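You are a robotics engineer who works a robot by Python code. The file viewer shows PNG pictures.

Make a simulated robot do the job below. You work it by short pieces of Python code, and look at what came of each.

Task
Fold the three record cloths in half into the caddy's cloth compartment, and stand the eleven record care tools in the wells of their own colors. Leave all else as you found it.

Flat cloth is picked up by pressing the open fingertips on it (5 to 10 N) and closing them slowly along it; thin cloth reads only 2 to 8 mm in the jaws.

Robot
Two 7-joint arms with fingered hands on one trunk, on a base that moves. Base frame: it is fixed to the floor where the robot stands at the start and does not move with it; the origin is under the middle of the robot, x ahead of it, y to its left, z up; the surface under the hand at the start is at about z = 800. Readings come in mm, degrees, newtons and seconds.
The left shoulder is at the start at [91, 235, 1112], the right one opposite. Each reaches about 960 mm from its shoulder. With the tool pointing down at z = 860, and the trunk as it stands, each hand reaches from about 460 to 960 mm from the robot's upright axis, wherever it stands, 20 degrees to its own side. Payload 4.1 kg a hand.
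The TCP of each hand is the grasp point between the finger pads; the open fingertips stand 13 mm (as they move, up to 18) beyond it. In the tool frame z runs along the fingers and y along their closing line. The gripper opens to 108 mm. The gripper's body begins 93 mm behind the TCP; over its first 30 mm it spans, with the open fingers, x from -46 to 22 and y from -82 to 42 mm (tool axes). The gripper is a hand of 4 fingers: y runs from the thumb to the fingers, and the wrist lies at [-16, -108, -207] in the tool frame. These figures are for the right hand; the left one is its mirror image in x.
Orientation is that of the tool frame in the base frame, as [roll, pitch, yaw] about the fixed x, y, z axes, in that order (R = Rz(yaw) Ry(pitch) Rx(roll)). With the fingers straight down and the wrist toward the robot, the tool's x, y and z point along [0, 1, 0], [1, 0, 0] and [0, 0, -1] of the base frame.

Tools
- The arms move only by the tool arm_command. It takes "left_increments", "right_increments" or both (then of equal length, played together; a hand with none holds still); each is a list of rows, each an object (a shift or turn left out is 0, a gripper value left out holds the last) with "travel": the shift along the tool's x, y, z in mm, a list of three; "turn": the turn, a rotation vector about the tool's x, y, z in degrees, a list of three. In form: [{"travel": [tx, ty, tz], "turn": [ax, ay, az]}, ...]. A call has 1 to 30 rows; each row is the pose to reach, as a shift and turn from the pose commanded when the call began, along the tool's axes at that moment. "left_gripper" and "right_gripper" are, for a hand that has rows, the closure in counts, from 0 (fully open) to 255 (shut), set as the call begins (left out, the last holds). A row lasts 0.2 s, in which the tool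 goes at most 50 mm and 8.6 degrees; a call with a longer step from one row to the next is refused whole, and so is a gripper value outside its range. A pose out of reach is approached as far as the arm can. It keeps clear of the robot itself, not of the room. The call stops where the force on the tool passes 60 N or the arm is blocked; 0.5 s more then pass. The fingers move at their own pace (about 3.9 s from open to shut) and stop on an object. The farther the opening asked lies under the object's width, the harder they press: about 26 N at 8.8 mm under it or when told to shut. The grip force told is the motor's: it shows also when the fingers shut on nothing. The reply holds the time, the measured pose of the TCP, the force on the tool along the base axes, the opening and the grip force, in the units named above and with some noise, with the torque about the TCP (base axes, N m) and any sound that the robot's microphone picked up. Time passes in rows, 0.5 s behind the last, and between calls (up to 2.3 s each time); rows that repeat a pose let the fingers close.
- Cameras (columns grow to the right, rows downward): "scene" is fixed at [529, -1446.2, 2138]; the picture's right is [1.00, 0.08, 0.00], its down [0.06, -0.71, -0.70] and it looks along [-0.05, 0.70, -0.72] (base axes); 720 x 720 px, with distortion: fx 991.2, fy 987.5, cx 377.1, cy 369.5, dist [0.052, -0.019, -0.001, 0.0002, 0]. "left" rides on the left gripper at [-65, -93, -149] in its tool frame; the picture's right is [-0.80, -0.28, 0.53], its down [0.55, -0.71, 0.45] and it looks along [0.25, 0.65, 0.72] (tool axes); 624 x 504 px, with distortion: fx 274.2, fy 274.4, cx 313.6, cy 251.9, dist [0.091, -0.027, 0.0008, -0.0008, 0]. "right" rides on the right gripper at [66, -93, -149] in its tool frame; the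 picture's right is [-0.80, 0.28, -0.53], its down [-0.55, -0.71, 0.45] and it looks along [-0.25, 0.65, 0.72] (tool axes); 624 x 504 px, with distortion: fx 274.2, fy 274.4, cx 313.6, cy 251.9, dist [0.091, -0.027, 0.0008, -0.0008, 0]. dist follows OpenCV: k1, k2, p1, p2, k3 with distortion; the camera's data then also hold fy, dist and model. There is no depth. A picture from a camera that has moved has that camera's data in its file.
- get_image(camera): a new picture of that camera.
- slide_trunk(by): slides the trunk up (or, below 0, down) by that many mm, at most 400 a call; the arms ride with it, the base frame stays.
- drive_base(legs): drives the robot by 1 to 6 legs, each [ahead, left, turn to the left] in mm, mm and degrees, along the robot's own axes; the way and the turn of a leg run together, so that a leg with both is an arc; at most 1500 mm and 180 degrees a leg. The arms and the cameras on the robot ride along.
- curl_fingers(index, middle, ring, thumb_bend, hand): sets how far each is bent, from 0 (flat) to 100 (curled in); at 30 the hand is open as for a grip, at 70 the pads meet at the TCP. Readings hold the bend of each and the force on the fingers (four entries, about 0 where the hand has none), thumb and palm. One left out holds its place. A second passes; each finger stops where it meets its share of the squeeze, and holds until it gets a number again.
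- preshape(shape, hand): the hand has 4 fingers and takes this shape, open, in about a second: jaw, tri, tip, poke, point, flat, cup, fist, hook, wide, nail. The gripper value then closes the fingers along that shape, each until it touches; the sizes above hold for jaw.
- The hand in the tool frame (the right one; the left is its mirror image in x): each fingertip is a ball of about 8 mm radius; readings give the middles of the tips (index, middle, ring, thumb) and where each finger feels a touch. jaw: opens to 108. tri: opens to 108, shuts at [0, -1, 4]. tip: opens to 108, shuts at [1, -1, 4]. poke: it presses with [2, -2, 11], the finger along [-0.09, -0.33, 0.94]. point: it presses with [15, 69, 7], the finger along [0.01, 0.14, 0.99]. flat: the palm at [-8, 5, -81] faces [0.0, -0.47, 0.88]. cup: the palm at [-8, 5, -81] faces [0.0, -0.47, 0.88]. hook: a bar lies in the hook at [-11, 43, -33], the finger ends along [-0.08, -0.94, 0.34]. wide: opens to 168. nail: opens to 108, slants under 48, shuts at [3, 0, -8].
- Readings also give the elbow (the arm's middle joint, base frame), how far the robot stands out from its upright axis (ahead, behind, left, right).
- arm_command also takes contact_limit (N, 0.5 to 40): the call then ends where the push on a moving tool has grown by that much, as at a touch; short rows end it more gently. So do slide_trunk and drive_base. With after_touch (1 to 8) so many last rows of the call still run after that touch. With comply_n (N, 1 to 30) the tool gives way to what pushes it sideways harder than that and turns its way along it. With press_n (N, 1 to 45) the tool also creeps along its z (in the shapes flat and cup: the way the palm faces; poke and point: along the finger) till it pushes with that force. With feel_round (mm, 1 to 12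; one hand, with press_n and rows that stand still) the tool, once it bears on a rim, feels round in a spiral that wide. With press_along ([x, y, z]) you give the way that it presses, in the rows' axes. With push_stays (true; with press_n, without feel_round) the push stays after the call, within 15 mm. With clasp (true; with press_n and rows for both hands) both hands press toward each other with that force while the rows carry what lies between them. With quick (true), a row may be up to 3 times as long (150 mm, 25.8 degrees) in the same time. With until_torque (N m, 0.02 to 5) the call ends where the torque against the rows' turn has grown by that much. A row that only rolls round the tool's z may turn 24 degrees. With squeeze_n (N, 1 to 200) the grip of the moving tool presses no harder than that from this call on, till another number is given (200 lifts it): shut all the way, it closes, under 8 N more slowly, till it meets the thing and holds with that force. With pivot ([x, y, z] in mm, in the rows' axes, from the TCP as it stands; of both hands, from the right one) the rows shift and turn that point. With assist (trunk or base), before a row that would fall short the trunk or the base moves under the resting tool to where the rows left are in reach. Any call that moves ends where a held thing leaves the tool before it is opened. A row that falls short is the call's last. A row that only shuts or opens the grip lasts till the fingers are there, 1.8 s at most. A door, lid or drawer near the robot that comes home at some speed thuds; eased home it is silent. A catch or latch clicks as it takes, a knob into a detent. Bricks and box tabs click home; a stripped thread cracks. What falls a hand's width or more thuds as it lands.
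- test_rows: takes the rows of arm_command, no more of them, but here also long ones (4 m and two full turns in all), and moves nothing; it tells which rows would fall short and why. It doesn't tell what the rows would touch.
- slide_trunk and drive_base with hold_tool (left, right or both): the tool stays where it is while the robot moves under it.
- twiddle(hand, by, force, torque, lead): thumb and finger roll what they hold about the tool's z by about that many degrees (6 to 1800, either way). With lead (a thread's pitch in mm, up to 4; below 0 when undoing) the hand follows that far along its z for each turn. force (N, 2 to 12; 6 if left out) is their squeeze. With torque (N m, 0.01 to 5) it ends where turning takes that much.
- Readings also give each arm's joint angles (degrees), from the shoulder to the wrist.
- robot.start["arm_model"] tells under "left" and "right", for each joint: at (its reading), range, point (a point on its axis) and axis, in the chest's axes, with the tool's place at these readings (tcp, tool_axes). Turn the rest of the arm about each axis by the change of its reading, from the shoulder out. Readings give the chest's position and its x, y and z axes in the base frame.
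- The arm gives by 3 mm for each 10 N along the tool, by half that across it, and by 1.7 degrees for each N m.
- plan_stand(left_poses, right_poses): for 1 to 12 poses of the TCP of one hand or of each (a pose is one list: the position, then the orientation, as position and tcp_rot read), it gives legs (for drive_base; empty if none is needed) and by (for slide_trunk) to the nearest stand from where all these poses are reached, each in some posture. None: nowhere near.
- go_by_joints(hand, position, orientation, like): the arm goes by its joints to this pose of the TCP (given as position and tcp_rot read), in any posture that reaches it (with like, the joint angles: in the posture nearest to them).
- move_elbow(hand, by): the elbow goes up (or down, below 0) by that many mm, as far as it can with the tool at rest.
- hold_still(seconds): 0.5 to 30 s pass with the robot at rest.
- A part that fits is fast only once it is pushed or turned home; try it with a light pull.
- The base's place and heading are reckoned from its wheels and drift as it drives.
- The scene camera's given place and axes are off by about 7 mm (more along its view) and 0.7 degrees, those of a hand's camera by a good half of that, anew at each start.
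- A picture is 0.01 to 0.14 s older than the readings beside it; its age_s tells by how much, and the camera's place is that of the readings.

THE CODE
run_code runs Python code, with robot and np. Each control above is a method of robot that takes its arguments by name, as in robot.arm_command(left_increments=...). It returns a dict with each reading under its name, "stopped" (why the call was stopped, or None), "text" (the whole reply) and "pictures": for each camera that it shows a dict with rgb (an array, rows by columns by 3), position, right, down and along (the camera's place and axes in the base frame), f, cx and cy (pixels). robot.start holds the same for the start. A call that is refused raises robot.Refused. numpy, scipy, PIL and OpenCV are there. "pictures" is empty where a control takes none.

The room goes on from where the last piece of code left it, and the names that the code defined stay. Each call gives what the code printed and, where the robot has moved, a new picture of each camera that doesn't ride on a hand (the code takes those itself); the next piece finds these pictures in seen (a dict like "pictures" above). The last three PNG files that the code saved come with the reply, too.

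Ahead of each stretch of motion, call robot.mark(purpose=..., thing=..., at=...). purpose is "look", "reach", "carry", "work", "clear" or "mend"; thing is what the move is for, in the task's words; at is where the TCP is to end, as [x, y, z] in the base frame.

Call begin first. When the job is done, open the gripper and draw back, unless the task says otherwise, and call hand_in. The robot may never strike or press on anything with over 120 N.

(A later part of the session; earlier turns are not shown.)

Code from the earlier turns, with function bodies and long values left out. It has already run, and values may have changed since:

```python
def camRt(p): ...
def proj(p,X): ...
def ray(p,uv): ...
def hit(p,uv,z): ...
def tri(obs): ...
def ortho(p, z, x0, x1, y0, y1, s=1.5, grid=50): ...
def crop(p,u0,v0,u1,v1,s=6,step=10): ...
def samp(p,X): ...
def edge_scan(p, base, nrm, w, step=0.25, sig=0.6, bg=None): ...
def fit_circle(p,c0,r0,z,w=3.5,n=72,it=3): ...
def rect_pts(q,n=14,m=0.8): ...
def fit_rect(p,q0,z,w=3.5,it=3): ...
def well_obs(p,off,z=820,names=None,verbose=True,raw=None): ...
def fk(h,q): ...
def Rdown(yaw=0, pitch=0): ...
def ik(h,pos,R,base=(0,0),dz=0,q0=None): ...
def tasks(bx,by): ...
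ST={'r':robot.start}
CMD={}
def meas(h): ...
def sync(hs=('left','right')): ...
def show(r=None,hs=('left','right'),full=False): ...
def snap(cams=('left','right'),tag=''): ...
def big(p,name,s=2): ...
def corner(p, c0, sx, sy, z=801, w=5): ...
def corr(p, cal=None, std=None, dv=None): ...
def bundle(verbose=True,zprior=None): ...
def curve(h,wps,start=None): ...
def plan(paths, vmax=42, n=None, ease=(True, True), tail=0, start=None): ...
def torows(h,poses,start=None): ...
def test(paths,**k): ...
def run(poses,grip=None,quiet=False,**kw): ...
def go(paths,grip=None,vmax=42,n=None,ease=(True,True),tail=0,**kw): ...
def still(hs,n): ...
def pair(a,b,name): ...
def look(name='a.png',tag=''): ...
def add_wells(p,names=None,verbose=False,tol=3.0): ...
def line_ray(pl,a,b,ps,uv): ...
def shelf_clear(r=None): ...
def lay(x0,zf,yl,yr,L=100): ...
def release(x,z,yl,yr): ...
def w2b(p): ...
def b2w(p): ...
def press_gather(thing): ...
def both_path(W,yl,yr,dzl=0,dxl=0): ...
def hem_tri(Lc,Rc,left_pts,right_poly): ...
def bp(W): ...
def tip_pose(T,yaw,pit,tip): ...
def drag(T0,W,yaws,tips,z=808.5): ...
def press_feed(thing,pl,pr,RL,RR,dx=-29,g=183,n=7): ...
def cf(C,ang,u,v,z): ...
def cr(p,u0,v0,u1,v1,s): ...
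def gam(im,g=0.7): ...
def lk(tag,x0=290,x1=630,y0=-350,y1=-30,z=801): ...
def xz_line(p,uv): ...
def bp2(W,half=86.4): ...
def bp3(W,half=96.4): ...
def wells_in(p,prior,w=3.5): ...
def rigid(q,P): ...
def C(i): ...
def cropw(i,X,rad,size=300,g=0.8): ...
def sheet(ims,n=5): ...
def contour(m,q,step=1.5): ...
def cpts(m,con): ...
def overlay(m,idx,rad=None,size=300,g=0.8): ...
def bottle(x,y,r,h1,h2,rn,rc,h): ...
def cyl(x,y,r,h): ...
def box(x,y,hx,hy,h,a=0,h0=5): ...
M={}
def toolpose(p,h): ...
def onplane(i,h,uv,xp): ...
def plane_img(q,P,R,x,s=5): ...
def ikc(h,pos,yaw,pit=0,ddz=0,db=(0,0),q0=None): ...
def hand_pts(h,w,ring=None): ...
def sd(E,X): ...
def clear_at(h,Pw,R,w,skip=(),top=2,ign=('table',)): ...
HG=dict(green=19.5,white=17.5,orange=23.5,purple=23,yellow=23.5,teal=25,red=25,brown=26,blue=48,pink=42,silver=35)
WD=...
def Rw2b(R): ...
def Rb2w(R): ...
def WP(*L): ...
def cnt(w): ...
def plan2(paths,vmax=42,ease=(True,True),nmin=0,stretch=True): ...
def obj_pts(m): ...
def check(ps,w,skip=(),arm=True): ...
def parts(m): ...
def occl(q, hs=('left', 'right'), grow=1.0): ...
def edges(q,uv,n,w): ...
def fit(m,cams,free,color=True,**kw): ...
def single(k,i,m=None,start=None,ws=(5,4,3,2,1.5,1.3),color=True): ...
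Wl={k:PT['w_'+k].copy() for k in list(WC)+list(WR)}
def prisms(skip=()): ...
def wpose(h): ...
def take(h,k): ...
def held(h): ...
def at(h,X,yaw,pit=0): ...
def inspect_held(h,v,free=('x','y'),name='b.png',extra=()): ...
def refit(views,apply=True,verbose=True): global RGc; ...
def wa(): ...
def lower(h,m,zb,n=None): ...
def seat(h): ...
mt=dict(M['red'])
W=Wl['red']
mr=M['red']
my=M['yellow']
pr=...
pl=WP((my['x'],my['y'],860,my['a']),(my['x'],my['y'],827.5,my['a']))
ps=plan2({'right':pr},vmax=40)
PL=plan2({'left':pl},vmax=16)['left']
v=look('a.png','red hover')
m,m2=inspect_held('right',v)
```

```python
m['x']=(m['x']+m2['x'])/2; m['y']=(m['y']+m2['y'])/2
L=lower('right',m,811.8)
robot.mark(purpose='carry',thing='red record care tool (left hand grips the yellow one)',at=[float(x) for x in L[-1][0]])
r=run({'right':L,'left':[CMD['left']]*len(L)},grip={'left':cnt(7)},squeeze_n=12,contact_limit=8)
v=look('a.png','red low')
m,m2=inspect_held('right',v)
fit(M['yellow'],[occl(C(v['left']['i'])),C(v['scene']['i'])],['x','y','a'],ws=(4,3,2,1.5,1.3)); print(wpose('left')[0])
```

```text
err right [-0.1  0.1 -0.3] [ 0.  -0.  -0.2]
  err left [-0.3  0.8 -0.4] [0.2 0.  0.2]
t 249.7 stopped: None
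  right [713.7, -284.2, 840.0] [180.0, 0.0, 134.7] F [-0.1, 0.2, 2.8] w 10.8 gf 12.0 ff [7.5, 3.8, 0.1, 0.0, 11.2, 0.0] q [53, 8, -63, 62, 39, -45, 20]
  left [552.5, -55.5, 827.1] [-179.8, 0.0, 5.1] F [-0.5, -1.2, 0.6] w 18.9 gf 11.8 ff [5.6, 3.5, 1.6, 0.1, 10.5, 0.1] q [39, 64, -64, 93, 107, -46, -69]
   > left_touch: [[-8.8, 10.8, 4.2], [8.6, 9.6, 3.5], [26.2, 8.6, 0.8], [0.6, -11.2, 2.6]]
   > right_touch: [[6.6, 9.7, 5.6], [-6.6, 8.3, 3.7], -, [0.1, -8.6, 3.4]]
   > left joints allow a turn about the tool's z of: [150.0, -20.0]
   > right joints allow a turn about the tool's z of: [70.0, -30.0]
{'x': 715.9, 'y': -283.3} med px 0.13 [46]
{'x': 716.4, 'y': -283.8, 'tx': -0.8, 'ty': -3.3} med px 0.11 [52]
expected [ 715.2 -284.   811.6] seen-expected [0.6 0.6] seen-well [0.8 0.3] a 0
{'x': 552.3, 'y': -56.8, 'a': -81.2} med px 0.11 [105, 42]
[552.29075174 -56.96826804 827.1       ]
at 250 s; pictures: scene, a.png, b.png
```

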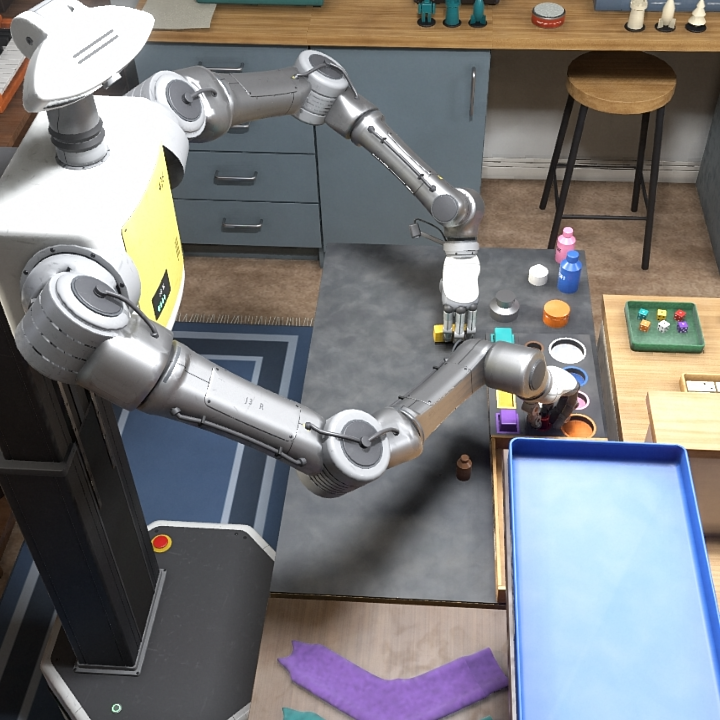

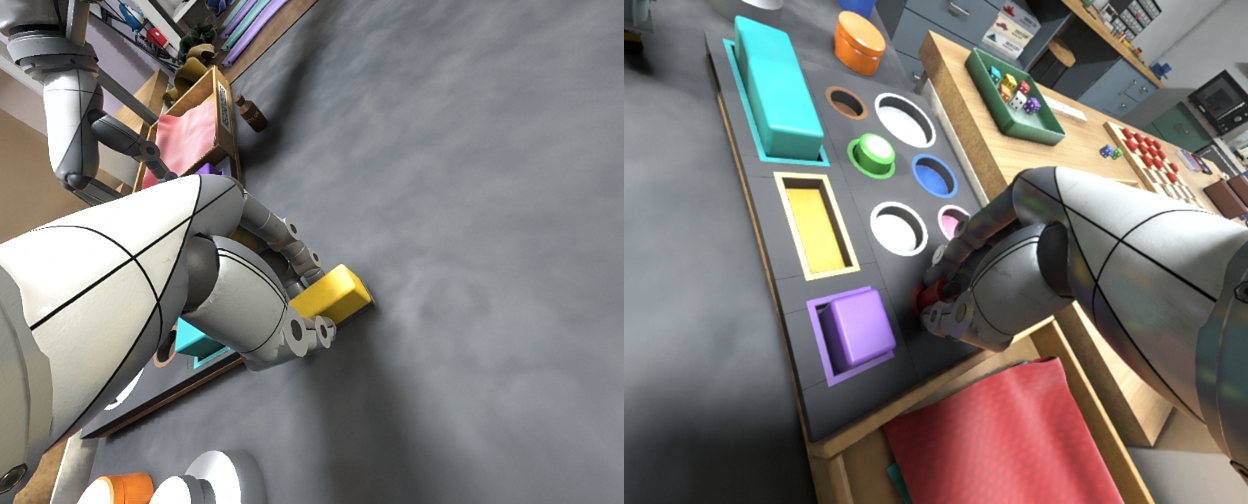

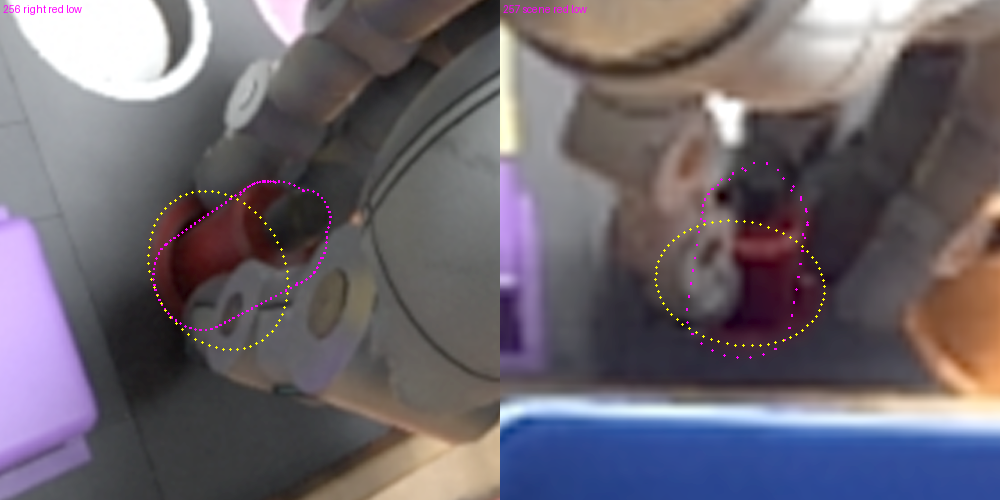

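```python
robot.mark(purpose='clear',thing='red record care tool',at=[float(x) for x in CMD['right'][0]])
r=run(still(('right',),1),grip={'right':cnt(30)}); seat('right')
take('left','yellow'); W=Wl['yellow']; my=M['yellow']
y0=-84.9; y1=y0+(wa()-my['a']); print(y1)
pl=[at('left',(my['x'],my['y'],832),y0+1),at('left',(565,-85,868),y0+20),at('left',(605,-150,878),y0+52),at('left',(645,-202,858),y1-5),at('left',(W[0],W[1],830),y1)]
pr=WP((713.7,-286,875,45),(680,-310,915,44),(540,-460,975,35),(420,-600,1010,25))
ps=plan2({'left':pl},vmax=38)
PR=plan2({'right':pr},vmax=45)['right']; n=max(len(PR),len(ps['left']))
ps['right']=PR+[PR[-1]]*(n-len(PR)); ps['left']+= [ps['left'][-1]]*(n-len(ps['left']))
ok=check(ps,{'right':30,'left':21}); print(len(PR))
print(clear_at('left',b2w(ps['left'][-1][0])-[0,0,18.5],Rdown(y1),31,('yellow',),4,ign=()))
```

```text
err right [-0.1  0.  -0.6] [ 0.  -0.  -0.2]
t 251.4 stopped: None
  right [713.7, -284.3, 839.7] [180.0, 0.0, 134.7] F [-0.2, 0.1, 2.4] w 29.7 gf 0.1 ff [0.0, 0.0, 0.0, 0.0, 0.0, 0.0] q [52, 8, -63, 62, 39, -45, 20]
   > left_mean force: [-0.48, -1.15, 0.62]
   > left_touch: [[-9.1, 10.6, 4.4], [8.7, 10.3, 3.7], [27.4, 9.4, 0.0], [0.3, -10.9, 3.6]]
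   > right_mean force: [-0.13, 0.07, 2.58]
   > right joints allow a turn about the tool's z of: [70.0, -30.0]
left yellow in hand [-0.1  0.  27. ]
-2.4469629073949193
left 16 rows; hand [('teal', (20.9, 16)), ('table', (21.4, 1)), ('caddy', (22.0, 16)), ('green', (29.8, 16))] held [('caddy', (7.0, 16)), ('teal', (14.2, 15)), ('purple', (23.8, 16))]
   joints end [ 30  35 -52  98  14 -67  59] margin 32 shelf 454
right 16 rows; hand [('red', (4.1, 1)), ('caddy', (11.3, 1)), ('sidewall', (12.6, 1)), ('comp', (21.2, 1))] held []
   joints end [   7  -23    6  144   -6 -115  -37] margin -93 shelf 146
   right hand would fall short: row 14, 15, 16 (row 14: joint 3, 4 at its end (1 is at the shoulder); short by 14.0 mm and 1.0 degrees; another posture of the arm reaches the last pose; with assist the robot looks for a place from which the rows are in reach)
14
[(3.5, 'caddy'), (16.7, 'green'), (20.1, 'teal'), (26.5, 'table')]
at 251 s; pictures: scene
```

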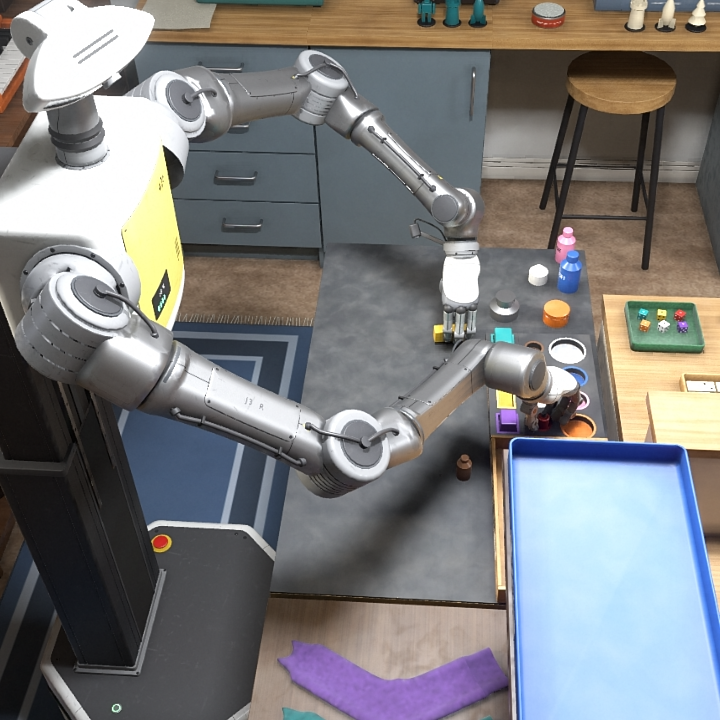

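```python
for end in [(450,-560,960,45,0),(450,-580,965,45,20),(470,-600,970,35,20),(450,-600,970,45,30),(430,-560,970,55,20)]:
    pr=WP((713.7,-286,875,45),(680,-310,915,45),(560,-450,950,(45+end[3])/2,end[4]/2),end)
    PR=plan2({'right':pr},vmax=45)['right']; print(end); check({'right':PR},{'right':30})
```

```text
(450, -560, 960, 45, 0)
right 12 rows; hand [('red', (4.1, 1)), ('caddy', (11.6, 1)), ('sidewall', (12.7, 1)), ('comp', (21.8, 1))] held []
   joints end [  63   72 -107  137    9  -39   73] margin 5 shelf 139
   every row is in reach
(450, -580, 965, 45, 20)
right 13 rows; hand [('red', (4.1, 1)), ('caddy', (11.3, 1)), ('sidewall', (12.6, 1)), ('comp', (21.2, 1))] held []
   joints end [ 28  78 -77 130 -27 -21  85] margin 11 shelf 143
   every row is in reach
(470, -600, 970, 35, 20)
right 13 rows; hand [('red', (4.1, 1)), ('caddy', (11.3, 1)), ('sidewall', (12.7, 1)), ('comp', (21.3, 1))] held []
   joints end [ 28  78 -77 131 -26 -30  90] margin 11 shelf 145
   every row is in reach
(450, -600, 970, 45, 30)
right 13 rows; hand [('red', (4.1, 1)), ('caddy', (11.5, 1)), ('sidewall', (12.7, 1)), ('comp', (21.5, 1))] held []
   joints end [ -2  70 -45 126 -23  -8  69] margin 14 shelf 144
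   every row is in reach
(430, -560, 970, 55, 20)
right 13 rows; hand [('red', (4.1, 1)), ('caddy', (11.3, 1)), ('sidewall', (12.6, 1)), ('comp', (21.2, 1))] held []
   joints end [ 33  78 -82 130 -28 -14  84] margin 11 shelf 140
   every row is in reach
at 251 s; pictures: scene
```

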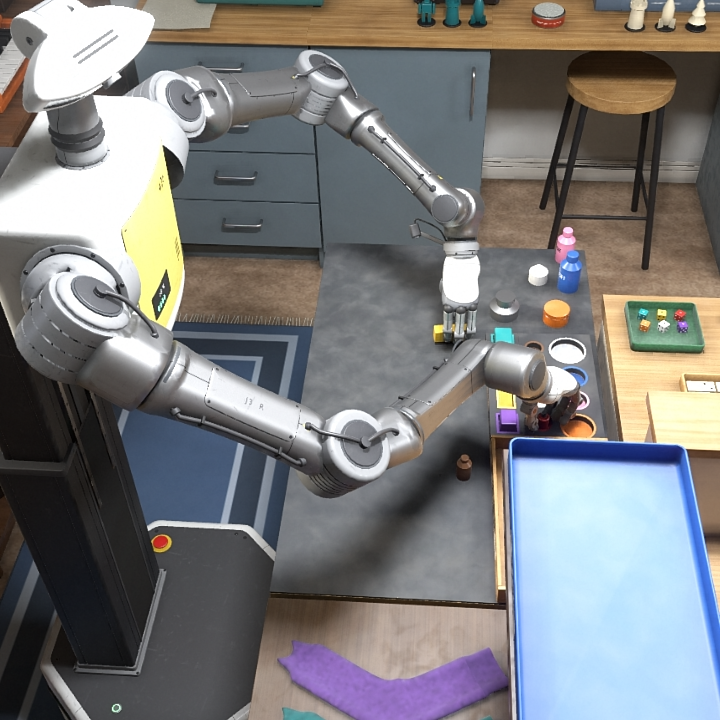

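```python
pr=WP((713.7,-286,875,45),(680,-310,915,45),(560,-450,950,45,15),(450,-600,970,45,30))
PR=plan2({'right':pr},vmax=45)['right']; n=len(ps['left']); ps['right']=PR+[PR[-1]]*(n-len(PR))
robot.mark(purpose='carry',thing='yellow record care tool (right hand draws back)',at=[float(x) for x in ps['left'][-1][0]])
r=run(ps); print(shelf_clear())
v=look('a.png','yellow hover')
refit([v['scene'],v['left']])
m,m2=inspect_held('left',v)
```

```text
err left [ 0.4  1.  -0.3] [0.  0.2 0. ]
  err right [-0.3 -0.1 -1.1] [-0.  -0.3  0. ]
t 255.8 stopped: None
  left [653.4, -208.8, 856.7] [-179.8, 0.0, 87.5] F [-0.3, -0.6, 0.4] w 17.3 gf 11.7 ff [5.5, 3.1, 2.1, 0.0, 10.8, 0.1] q [32, 39, -57, 99, 15, -65, 64]
  right [448.9, -598.4, 968.9] [149.8, 0.2, 134.9] F [0.6, -1.9, 0.6] w 29.7 gf 0.1 ff [0.0, 0.1, 0.1, 0.0, 0.1, 0.0] q [-9, 62, -36, 134, 13, -16, 27]
   > left_touch: [[-9.3, 11.1, 3.8], [8.9, 10.4, 3.4], [27.0, 8.3, 0.6], [1.6, -12.2, 2.8]]
   > left joints allow a turn about the tool's z of: [210.0, -160.0]
   > right joints allow a turn about the tool's z of: [110.0, -280.0]
306
caddy [-0.26 -4.26  0.54] was [-0.64 -3.55  0.48] {'s:white': [0.1, -0.1], 's:silver': [0.0, -0.2], 's:blue': [-0.1, 0.3], 's:pink': [-0.0, 0.1], 'l:pink': [0.1, -0.1], 'l:orange': [-0.1, -0.0]}
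{'x': 654.0, 'y': -209.9, 'a': 0.4} med px 0.11 [94]
{'x': 653.7, 'y': -209.8, 'a': 1.0, 'tx': 0.7, 'ty': 1.0} med px 0.10 [94]
expected [ 653.4 -210.2  829.7] seen-expected [0.7 0.2] seen-well [0.6 2. ] a 0.4
at 256 s; pictures: scene, a.png, b.png
```

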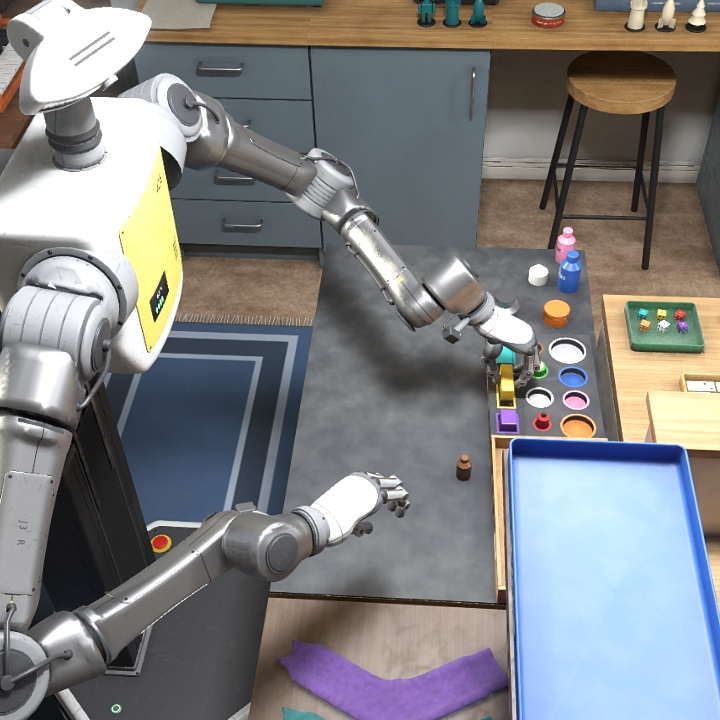

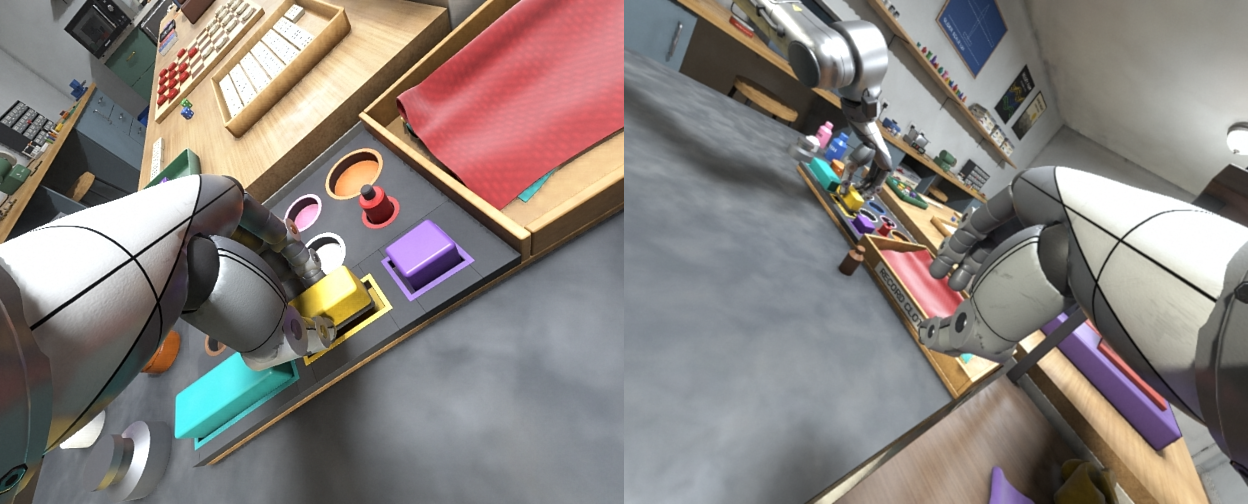

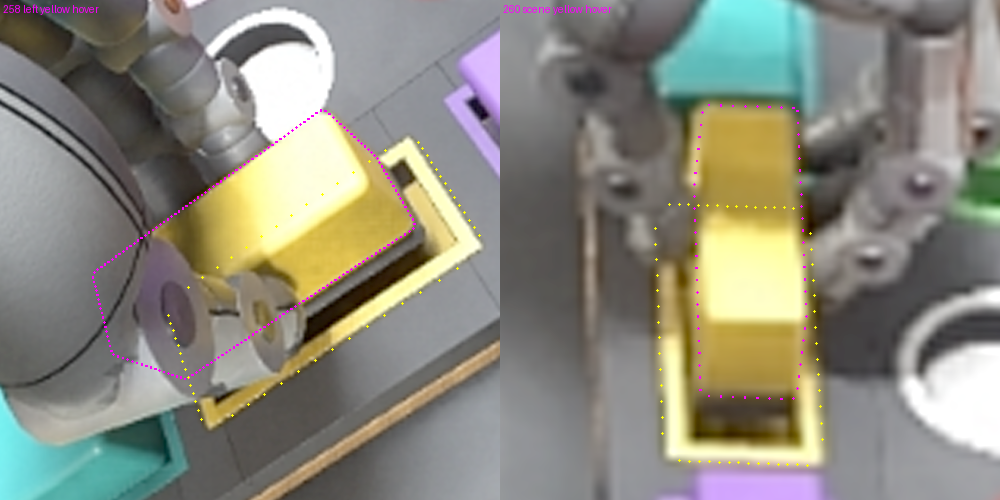

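```python
m['x']=(m['x']+m2['x'])/2; m['a']=(m['a']+m2['a'])/2
L=lower('left',m,812.0)
robot.mark(purpose='carry',thing='yellow record care tool',at=[float(x) for x in L[-1][0]])
r=run({'left':L},contact_limit=8)
v=look('a.png','yellow low')
m,m2=inspect_held('left',v)
```

```text
err left [ 0.2  0.9 -0.4] [ 0.   0.2 -0.1]
t 257.2 stopped: None
  left [652.7, -210.8, 838.9] [-179.8, 0.0, 88.0] F [0.2, -1.0, 1.0] w 18.4 gf 11.5 ff [5.1, 2.8, 1.8, 0.0, 9.8, 0.0] q [32, 37, -57, 96, 14, -63, 64]
   > left_touch: [[-8.9, 10.8, 3.6], [8.6, 9.7, 4.2], [27.2, 9.1, -0.3], [0.6, -11.8, 2.8]]
   > left joints allow a turn about the tool's z of: [60.0, -150.0]
{'x': 653.5, 'y': -212.0, 'a': 2.5} med px 0.10 [59]
{'x': 647.6, 'y': -213.5, 'a': -2.8, 'tx': -4.9, 'ty': 18.9} med px 0.11 [85]
expected [ 652.7 -212.2  811.9] seen-expected [0.8 0.2] seen-well [ 0.  -0.1] a 2.5
at 257 s; pictures: scene, a.png, b.png
```

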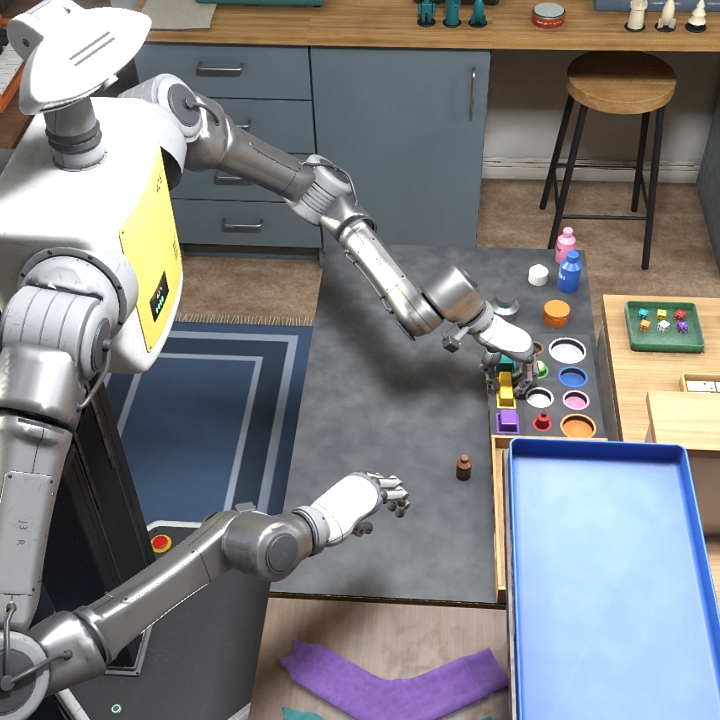

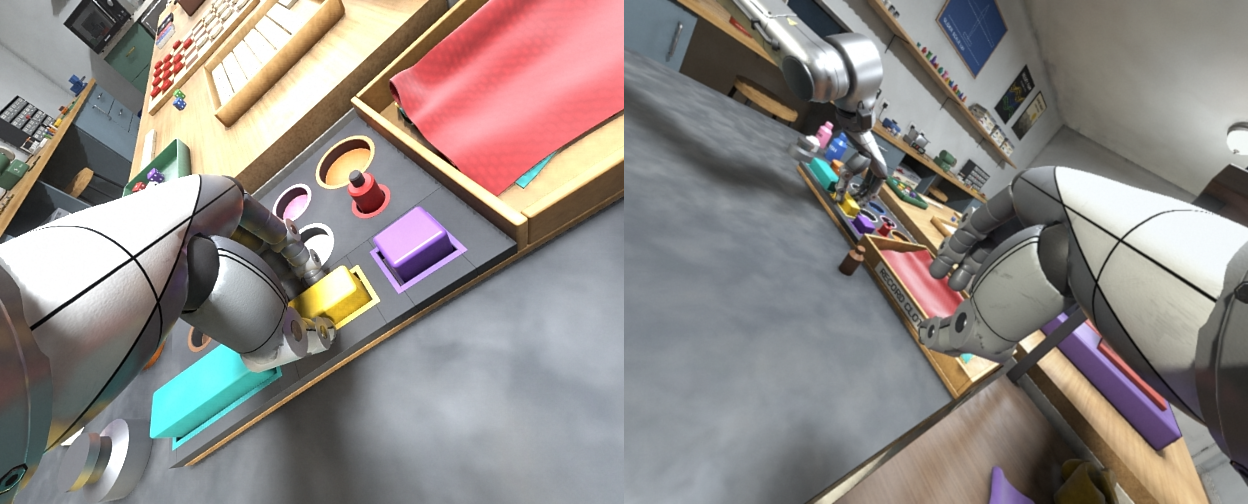

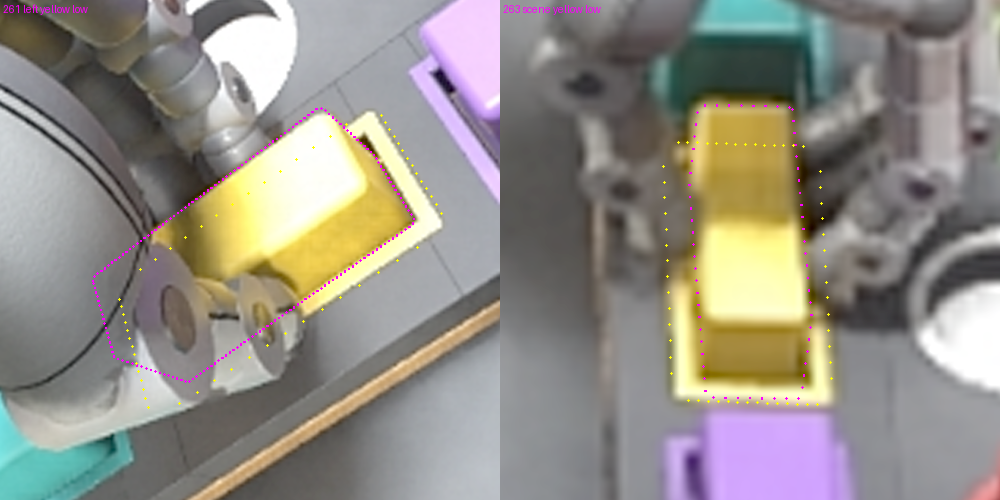

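```python
robot.mark(purpose='clear',thing='yellow record care tool',at=[float(x) for x in CMD['left'][0]])
r=run(still(('left',),1),grip={'left':cnt(33)}); seat('left')
mb=M['brown']; fit(mb,[C(v['right']['i']),C(v['scene']['i'])],['x','y'],ws=(4,3,2,1.5,1.3)); print(mb)
pl=WP((652.7,-213,872,-2),(640,-235,905,-15),(605,-320,918,-55),(583,-378,905,-86),(mb['x'],mb['y'],886,-92))
ps=plan2({'left':pl},vmax=38)
ok=check(ps,{'left':41})
for yaw in(-92,-80,-70,-60,-45): print(yaw,clear_at('left',(mb['x'],mb['y'],830),Rdown(yaw),41,('brown',),3,ign=()),clear_at('left',(Wl['brown'][0],Wl['brown'][1],841.5),Rdown(yaw),34,('brown',),3,ign=()))
```

```text
err left [ 0.2  0.9 -0.3] [ 0.   0.2 -0.1]
t 258.4 stopped: None
  left [652.7, -210.8, 839.0] [-179.8, 0.0, 88.0] F [0.2, -1.0, 1.1] w 31.6 gf 0.1 ff [0.0, 0.0, 0.0, 0.0, 0.0, 0.1] q [32, 37, -57, 96, 14, -63, 64]
   > left_mean force: [0.26, -1.05, 1.04]
   > right_mean force: [0.65, -1.96, 0.52]
   > left joints allow a turn about the tool's z of: [60.0, -150.0]
{'x': 580.4, 'y': -388.4} med px 0.12 [51, 61]
{'kind': 'rev', 'x': 580.3913928584064, 'y': -388.37273215128226, 'z': 800, 'r': 12.420359950940538, 'h1': 33.51073891228698, 'h2': 39, 'rn': 7, 'rc': 7.308357017876069, 'h': 47, 'segs': [('r', 0, 'r', 'h1'), ('r', 'h1', 'rn', 'h2'), ('rc', 'h2', 'rc', 'h')], 'tx': 0.0, 'ty': 0.0, 'hue': array([ 0.7581754 , -0.11664237, -0.64153303])}
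left 18 rows; hand [('yellow', (8.6, 1)), ('caddy', (9.9, 1)), ('green', (19.5, 1)), ('teal', (24.8, 1))] held []
   joints end [ 57  36 -74  96  83 -47 -30] margin 35 shelf 355
   every row is in reach
-92 [(9.4, 'nearwall'), (10.6, 'comp'), (18.0, 'table')] [(4.1, 'green'), (6.5, 'caddy'), (23.1, 'teal')]
-80 [(0.6, 'nearwall'), (1.9, 'comp'), (18.0, 'table')] [(6.5, 'caddy'), (7.1, 'green'), (29.5, 'table')]
-70 [(-5.3, 'nearwall'), (-4.1, 'comp'), (18.0, 'table')] [(6.5, 'caddy'), (7.2, 'green'), (26.4, 'teal')]
-60 [(-10.1, 'nearwall'), (-8.9, 'comp'), (18.0, 'table')] [(6.5, 'caddy'), (8.2, 'green'), (21.6, 'teal')]
-45 [(-11.5, 'nearwall'), (-11.1, 'comp'), (18.0, 'table')] [(6.5, 'caddy'), (12.8, 'green'), (15.3, 'teal')]
at 258 s; pictures: scene
```

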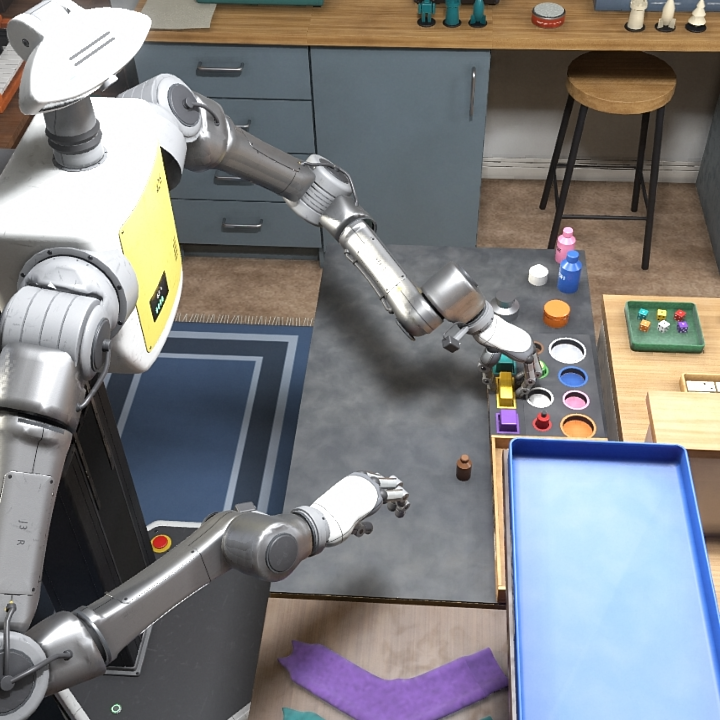

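```python
for e in prisms():
    if e[0] in('nearwall','comp','sidewall'): print(e[0],[np.round(x,1) if not isinstance(x,str) else x for x in e[1:]])
for yaw in(-50,-40,-30,-20,-10,0): print(yaw,clear_at('left',(Wl['brown'][0],Wl['brown'][1],841.5),Rdown(yaw),35,('brown',),3,ign=()))
YB=-98
print(clear_at('left',(mb['x'],mb['y'],830),Rdown(YB),41,('brown',),3,ign=()))
pl=WP((652.7,-213,872,-2),(640,-235,905,-16),(605,-320,918,-58),(583,-378,905,-91),(mb['x'],mb['y'],886,YB))
ps=plan2({'left':pl},vmax=38)
if check(ps,{'left':41}):
    robot.mark(purpose='reach',thing='brown record care tool',at=[float(x) for x in ps['left'][-1][0]])
    r=run(ps,grip={'left':cnt(41)})
    v=look('a.png','brown hover')
    fit(mb,[occl(C(v['left']['i'])),C(v['right']['i']),C(v['scene']['i'])],['x','y'],ws=(4,3,2,1.5,1.3))
    sheet(overlay(mb,[v['left']['i'],v['right']['i'],v['scene']['i']],size=400),3).save('b.png')
```

```text
nearwall ['b', np.int64(629), np.int64(-475), np.float64(3.2), np.int64(151), np.float64(0.8), np.int64(840)]
sidewall ['b', np.float64(722.5), np.float64(-326.5), np.float64(98.5), np.float64(3.2), np.float64(0.8), np.int64(840)]
comp ['b', np.int64(724), np.int64(-475), np.int64(97), np.int64(149), np.float64(0.8), np.int64(838)]
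-50 [(6.5, 'caddy'), (10.7, 'green'), (17.1, 'teal')]
-40 [(6.5, 'caddy'), (13.3, 'teal'), (14.6, 'green')]
-30 [(6.5, 'caddy'), (10.2, 'teal'), (19.1, 'green')]
-20 [(6.5, 'caddy'), (7.8, 'teal'), (23.6, 'green')]
-10 [(6.2, 'teal'), (6.5, 'caddy'), (28.1, 'green')]
0 [(5.3, 'teal'), (6.5, 'caddy'), (29.5, 'table')]
[(12.9, 'nearwall'), (14.1, 'comp'), (18.0, 'table')]
left 19 rows; hand [('yellow', (8.6, 1)), ('caddy', (9.9, 1)), ('green', (19.5, 1)), ('teal', (24.8, 1))] held []
   joints end [ 58  35 -72  93  88 -50 -39] margin 36 shelf 352
   every row is in reach
  err left [ 0.3  0.3 -0.1] [ 0.1 -0.   0. ]
t 262.8 stopped: None
  left [580.3, -386.7, 885.9] [-179.9, 0.0, -8.1] F [-0.5, 0.0, -0.8] w 40.0 gf 0.1 ff [0.1, 0.0, 0.0, 0.1, 0.0, 0.1] q [59, 36, -76, 95, 88, -47, -38]
   > left joints allow a turn about the tool's z of: [150.0, -150.0]
{'x': 580.1, 'y': -388.0} med px 0.10 [115, 43, 29]
at 263 s; pictures: scene, a.png, b.png
```

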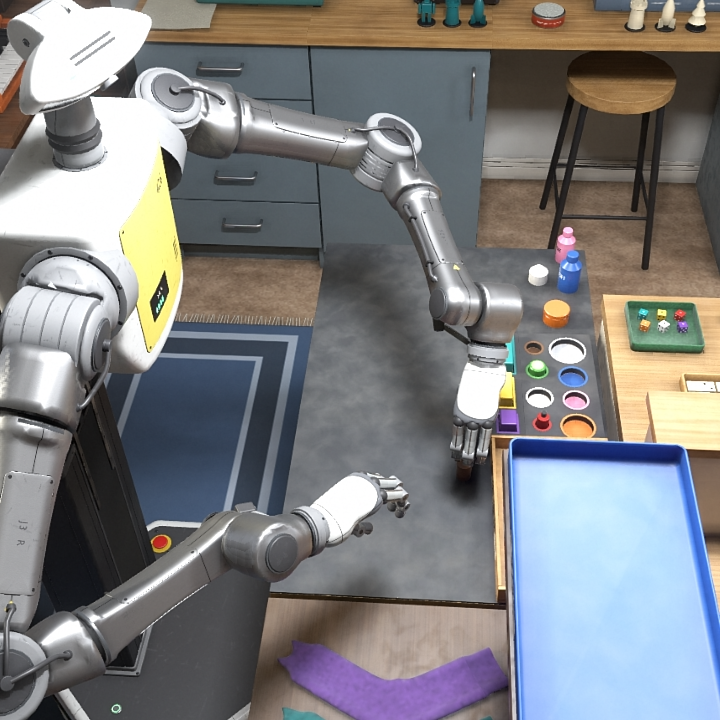

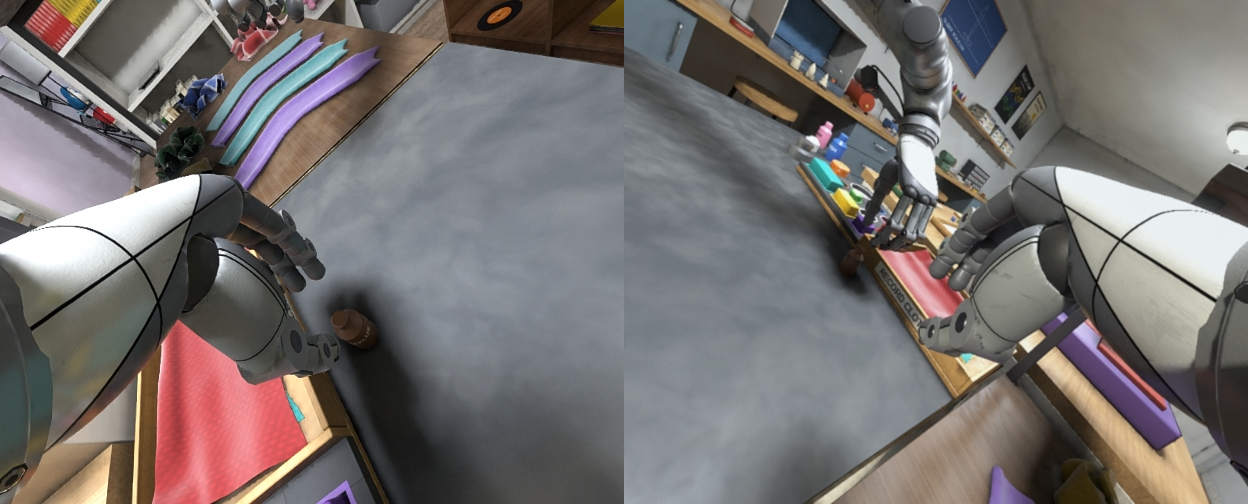

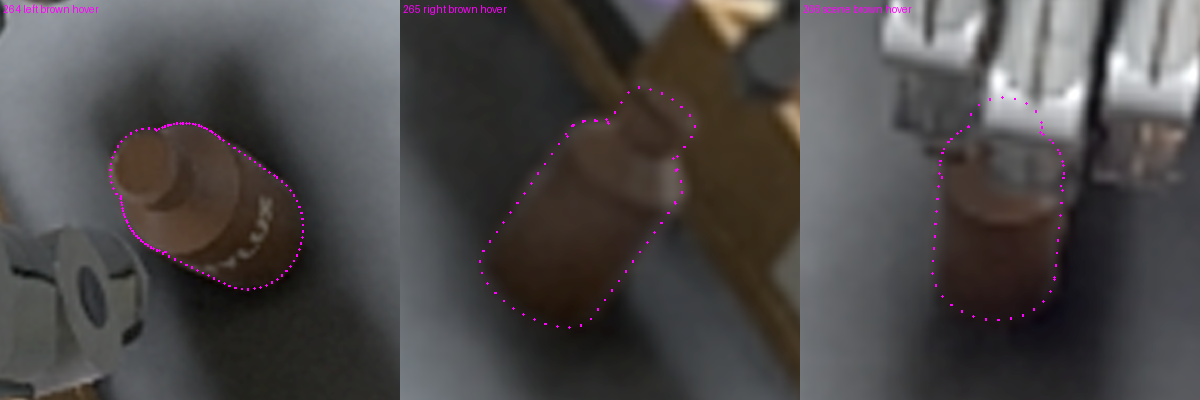

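```python
def grab(h,k,yaw,z=None,under=14,sq=12,w=None,off=(0,0),tag=None):
    m=M[k]; z=z or 804+HG[k]; e=CMD[h][0]-meas(h)[0]; e[2]=0; e=np.clip(e,-1.5,1.5)
    X=np.array([m['x']+off[0],m['y']+off[1],z])+e; z0=CMD[h][0][2]
    ps=plan2({h:WP((X[0],X[1],z+(z0-z)*0.55,yaw),(X[0],X[1],z,yaw))},vmax=24)
    if not check(ps,{h:w or ST['r'][h+'_grip_width']}): return None
    robot.mark(purpose='reach',thing=k+' record care tool',at=[float(x) for x in ps[h][-1][0]])
    r=run(ps,quiet=True)
    if r['stopped'] or max(r[h+'_finger forces'])>1: print('touch on the way down'); show(r,(h,)); return None
    r=run(still((h,),1),grip={h:cnt(max(2,WD[k]-under))},squeeze_n=sq)
    v=look('a.png',k+' grip')
    m0=dict(m); fit(m,[occl(C(v[h]['i'])),C(v['scene']['i'])],['x','y'],ws=(4,3,2,1.5,1.3))
    mt=dict(m); fit(mt,[occl(C(v[h]['i'])),C(v['scene']['i'])],['x','y','tx','ty'],ws=(2,1.5,1.3))
    print('moved',round(m['x']-m0['x'],1),round(m['y']-m0['y'],1),'tcp',np.round(wpose(h)[0],1))
    sheet(overlay(m,[v[h]['i'],v['scene']['i']],size=450,g=0.7),2).save('b.png')
    return v
v=grab('left','brown',YB)
```

```text
left 5 rows; hand [('brown', (7.4, 4)), ('nearwall', (13.5, 4)), ('comp', (14.7, 4))] held []
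   joints end [ 56  31 -76  86  89 -46 -45] margin 52 shelf 353
   every row is in reach
  err left [ 0.7  0.3 -0.7] [ 0.1 -0.   0. ]
t 265.8 stopped: None
  left [580.1, -386.5, 829.3] [-179.9, 0.0, -8.1] F [-0.2, 0.3, -0.1] w 18.6 gf 11.2 ff [7.4, 3.9, 0.1, 0.0, 10.2, 0.0] q [56, 32, -78, 88, 88, -45, -43]
   > left_mean force: [-0.29, 0.5, 0.31]
   > left_touch: [[-6.2, 12.6, 3.9], [5.9, 11.6, 3.9], -, [0.2, -11.1, 2.7]]
   > right_mean force: [0.68, -1.91, 0.71]
   > left joints allow a turn about the tool's z of: [140.0, -160.0]
{'x': 580.2, 'y': -388.2} med px 0.28 [89, 3]
{'x': 580.8, 'y': -387.7, 'tx': 0.8, 'ty': -1.5} med px 0.11 [89, 4]
moved 0.1 -0.2 tcp [ 580.5 -387.9  829.3]
at 266 s; pictures: scene, a.png, b.png
```

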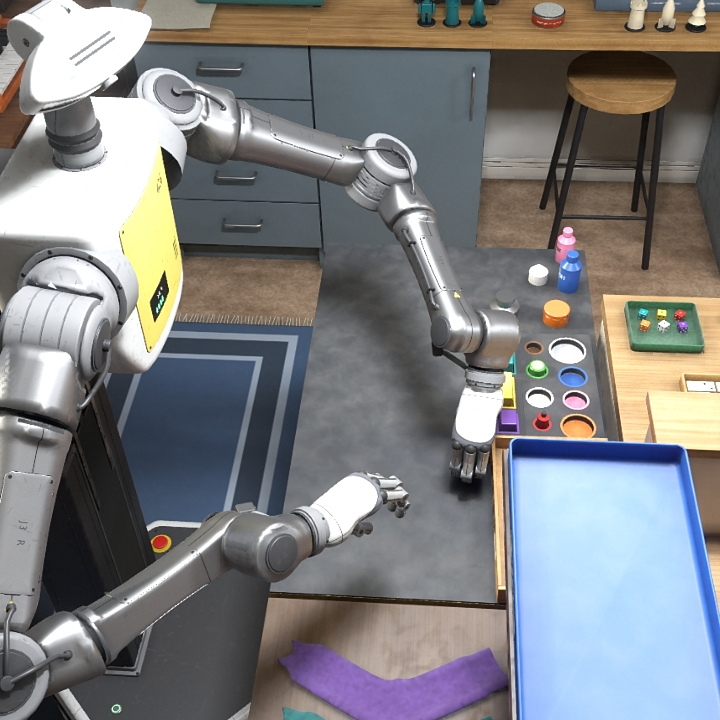

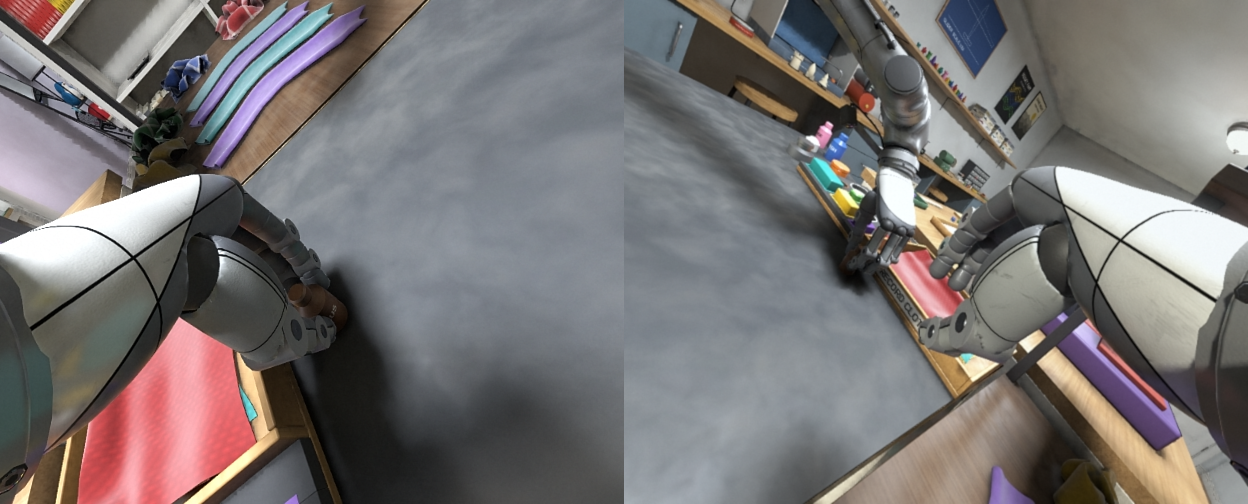

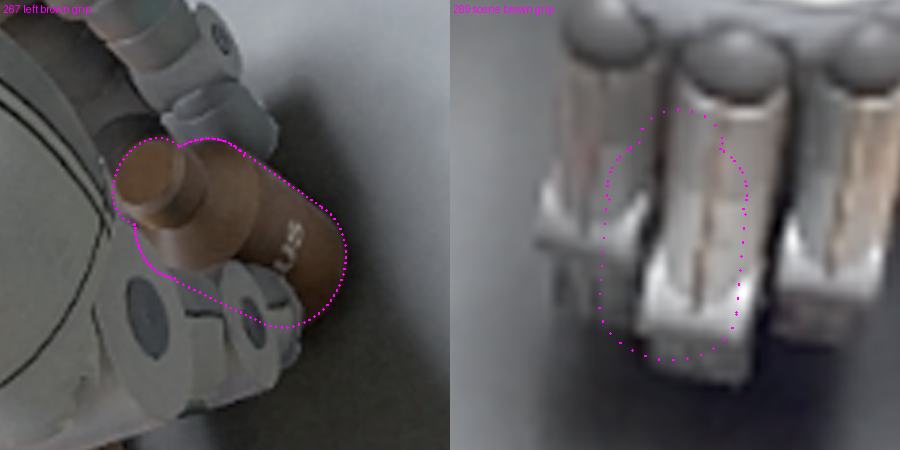

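```python
mb.update(x=580.6,y=-387.9)
take('left','brown'); W=Wl['brown']; YP=-42
pl=[at('left',(mb['x'],mb['y']+1,835),YB),at('left',(595,-340,872),-90),at('left',(650,-225,885),-68),at('left',(700,-112,868),-46),at('left',(W[0],W[1],830),YP)]
ps=plan2({'left':pl},vmax=38)
if check(ps,{'left':24}):
    robot.mark(purpose='carry',thing='brown record care tool',at=[float(x) for x in ps['left'][-1][0]])
    r=run(ps)
    v=look('a.png','brown over well')
    refit([v['scene'],v['left']])
    m,m2=inspect_held('left',v)
```

```text
left brown in hand [ 0.1  0.  29.3]
left 13 rows; hand [('nearwall', (12.2, 1)), ('comp', (13.4, 1)), ('teal', (23.0, 13)), ('table', (23.5, 1))] held [('caddy', (7.0, 13)), ('teal', (27.3, 12)), ('green', (29.5, 12))]
   joints end [ 49  54 -69  81  78 -32  -8] margin 46 shelf 359
   every row is in reach
  err left [0.2 0.5 0.4] [-0. -0.  0.]
t 269.9 stopped: None
  left [708.6, -90.7, 859.7] [180.0, 0.0, 47.9] F [0.5, -1.6, -0.4] w 18.4 gf 11.9 ff [7.0, 2.3, 0.0, 0.0, 9.8, 0.1] q [49, 55, -70, 83, 77, -31, -6]
   > left_touch: [[-6.8, 12.4, 3.0], [6.6, 11.2, 4.3], -, [0.2, -10.9, 3.0]]
   > left joints allow a turn about the tool's z of: [0.0, 0.0]
caddy [-0.42 -3.99  0.4 ] was [-0.26 -4.26  0.54] {'s:white': [0.2, -0.1], 's:silver': [0.1, -0.4], 's:blue': [-0.1, 0.2], 's:pink': [0.1, 0.1], 'l:white': [-0.1, -0.0], 'l:pink': [-0.1, -0.0], 'l:orange': [-0.1, 0.1]}
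{'x': 709.1, 'y': -92.3} med px 0.14 [88]
{'x': 708.9, 'y': -91.5, 'tx': 1.6, 'ty': 1.0} med px 0.11 [91]
expected [708.5 -91.8 830.4] seen-expected [ 0.5 -0.5] seen-well [ 0.6 -0.2] a 0
at 270 s; pictures: scene, a.png, b.png
```

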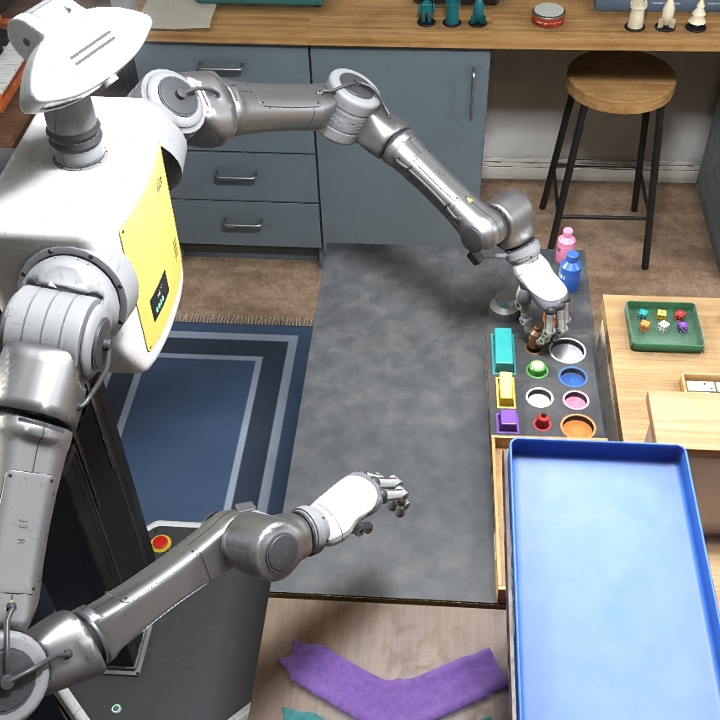

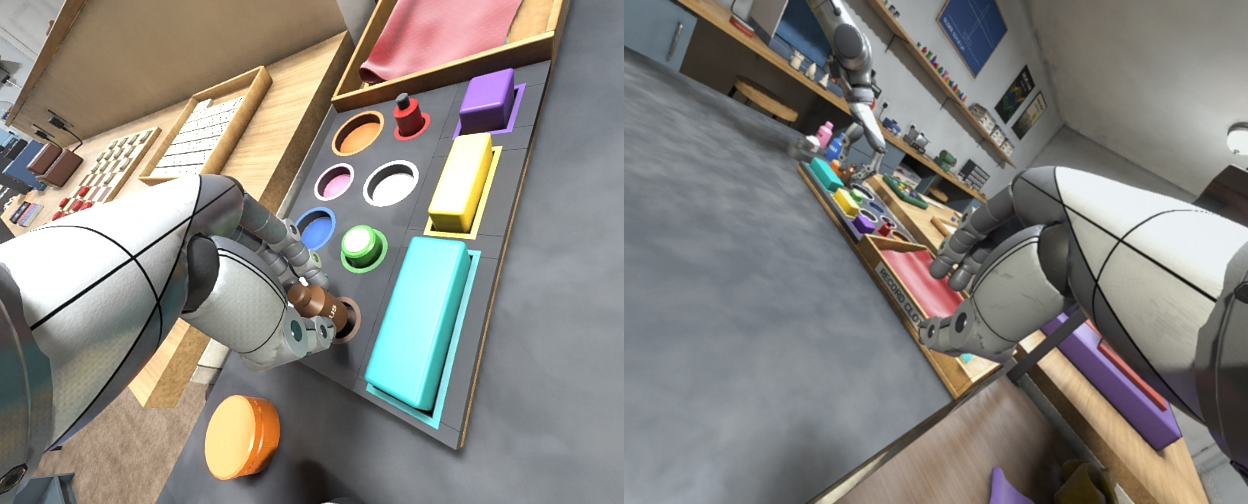

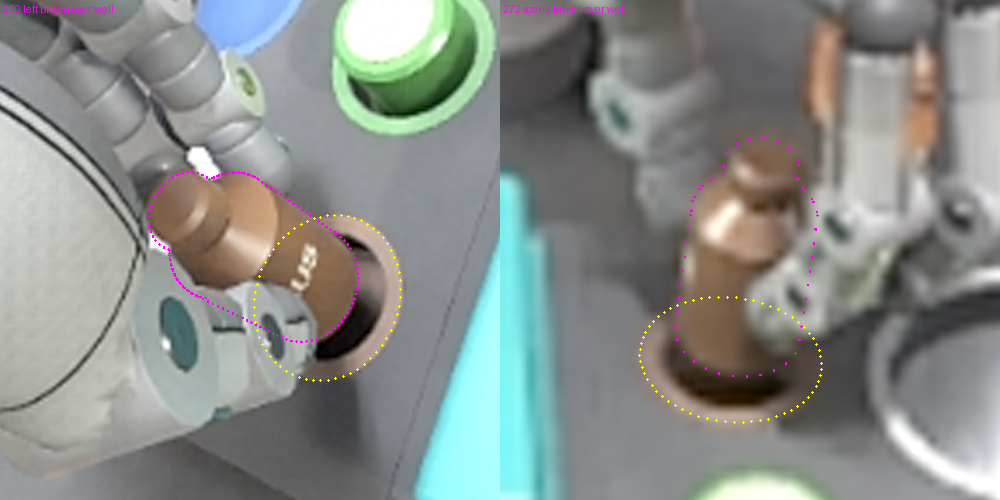

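```python
m['x']=(m['x']+m2['x'])/2; m['y']=(m['y']+m2['y'])/2
L=lower('left',m,811.6)
if check({'left':L},{'left':24}):
    robot.mark(purpose='carry',thing='brown record care tool',at=[float(x) for x in L[-1][0]])
    r=run({'left':L},contact_limit=8)
    v=look('a.png','brown low')
    m,m2=inspect_held('left',v)
```

```text
left 4 rows; hand [('caddy', (5.5, 4)), ('green', (14.5, 4)), ('teal', (15.4, 4))] held [('caddy', (-11.8, 4)), ('teal', (29.7, 4)), ('green', (32.6, 4))]
   joints end [ 49  52 -71  78  79 -30 -10] margin 63 shelf 629
   every row is in reach
  err left [0.1 0.2 0.3] [-0.1  0.1  0. ]
t 271.3 stopped: None
  left [708.0, -91.2, 840.8] [180.0, 0.1, 47.9] F [-0.8, 0.0, 1.4] w 17.3 gf 11.9 ff [6.7, 2.5, 0.0, 0.0, 9.4, 0.1] q [48, 53, -71, 80, 77, -30, -8]
   > left_touch: [[-6.4, 12.8, 4.0], [6.7, 11.2, 3.3], -, [0.3, -11.8, 3.7]]
   > left joints allow a turn about the tool's z of: [0.0, 0.0]
{'x': 708.6, 'y': -92.6} med px 0.13 [82]
{'x': 708.6, 'y': -92.3, 'tx': 0.5, 'ty': -0.0} med px 0.12 [85]
expected [707.9 -92.4 811.5] seen-expected [ 0.7 -0.2] seen-well [ 0.1 -0.5] a 0
at 271 s; pictures: scene, a.png, b.png
```

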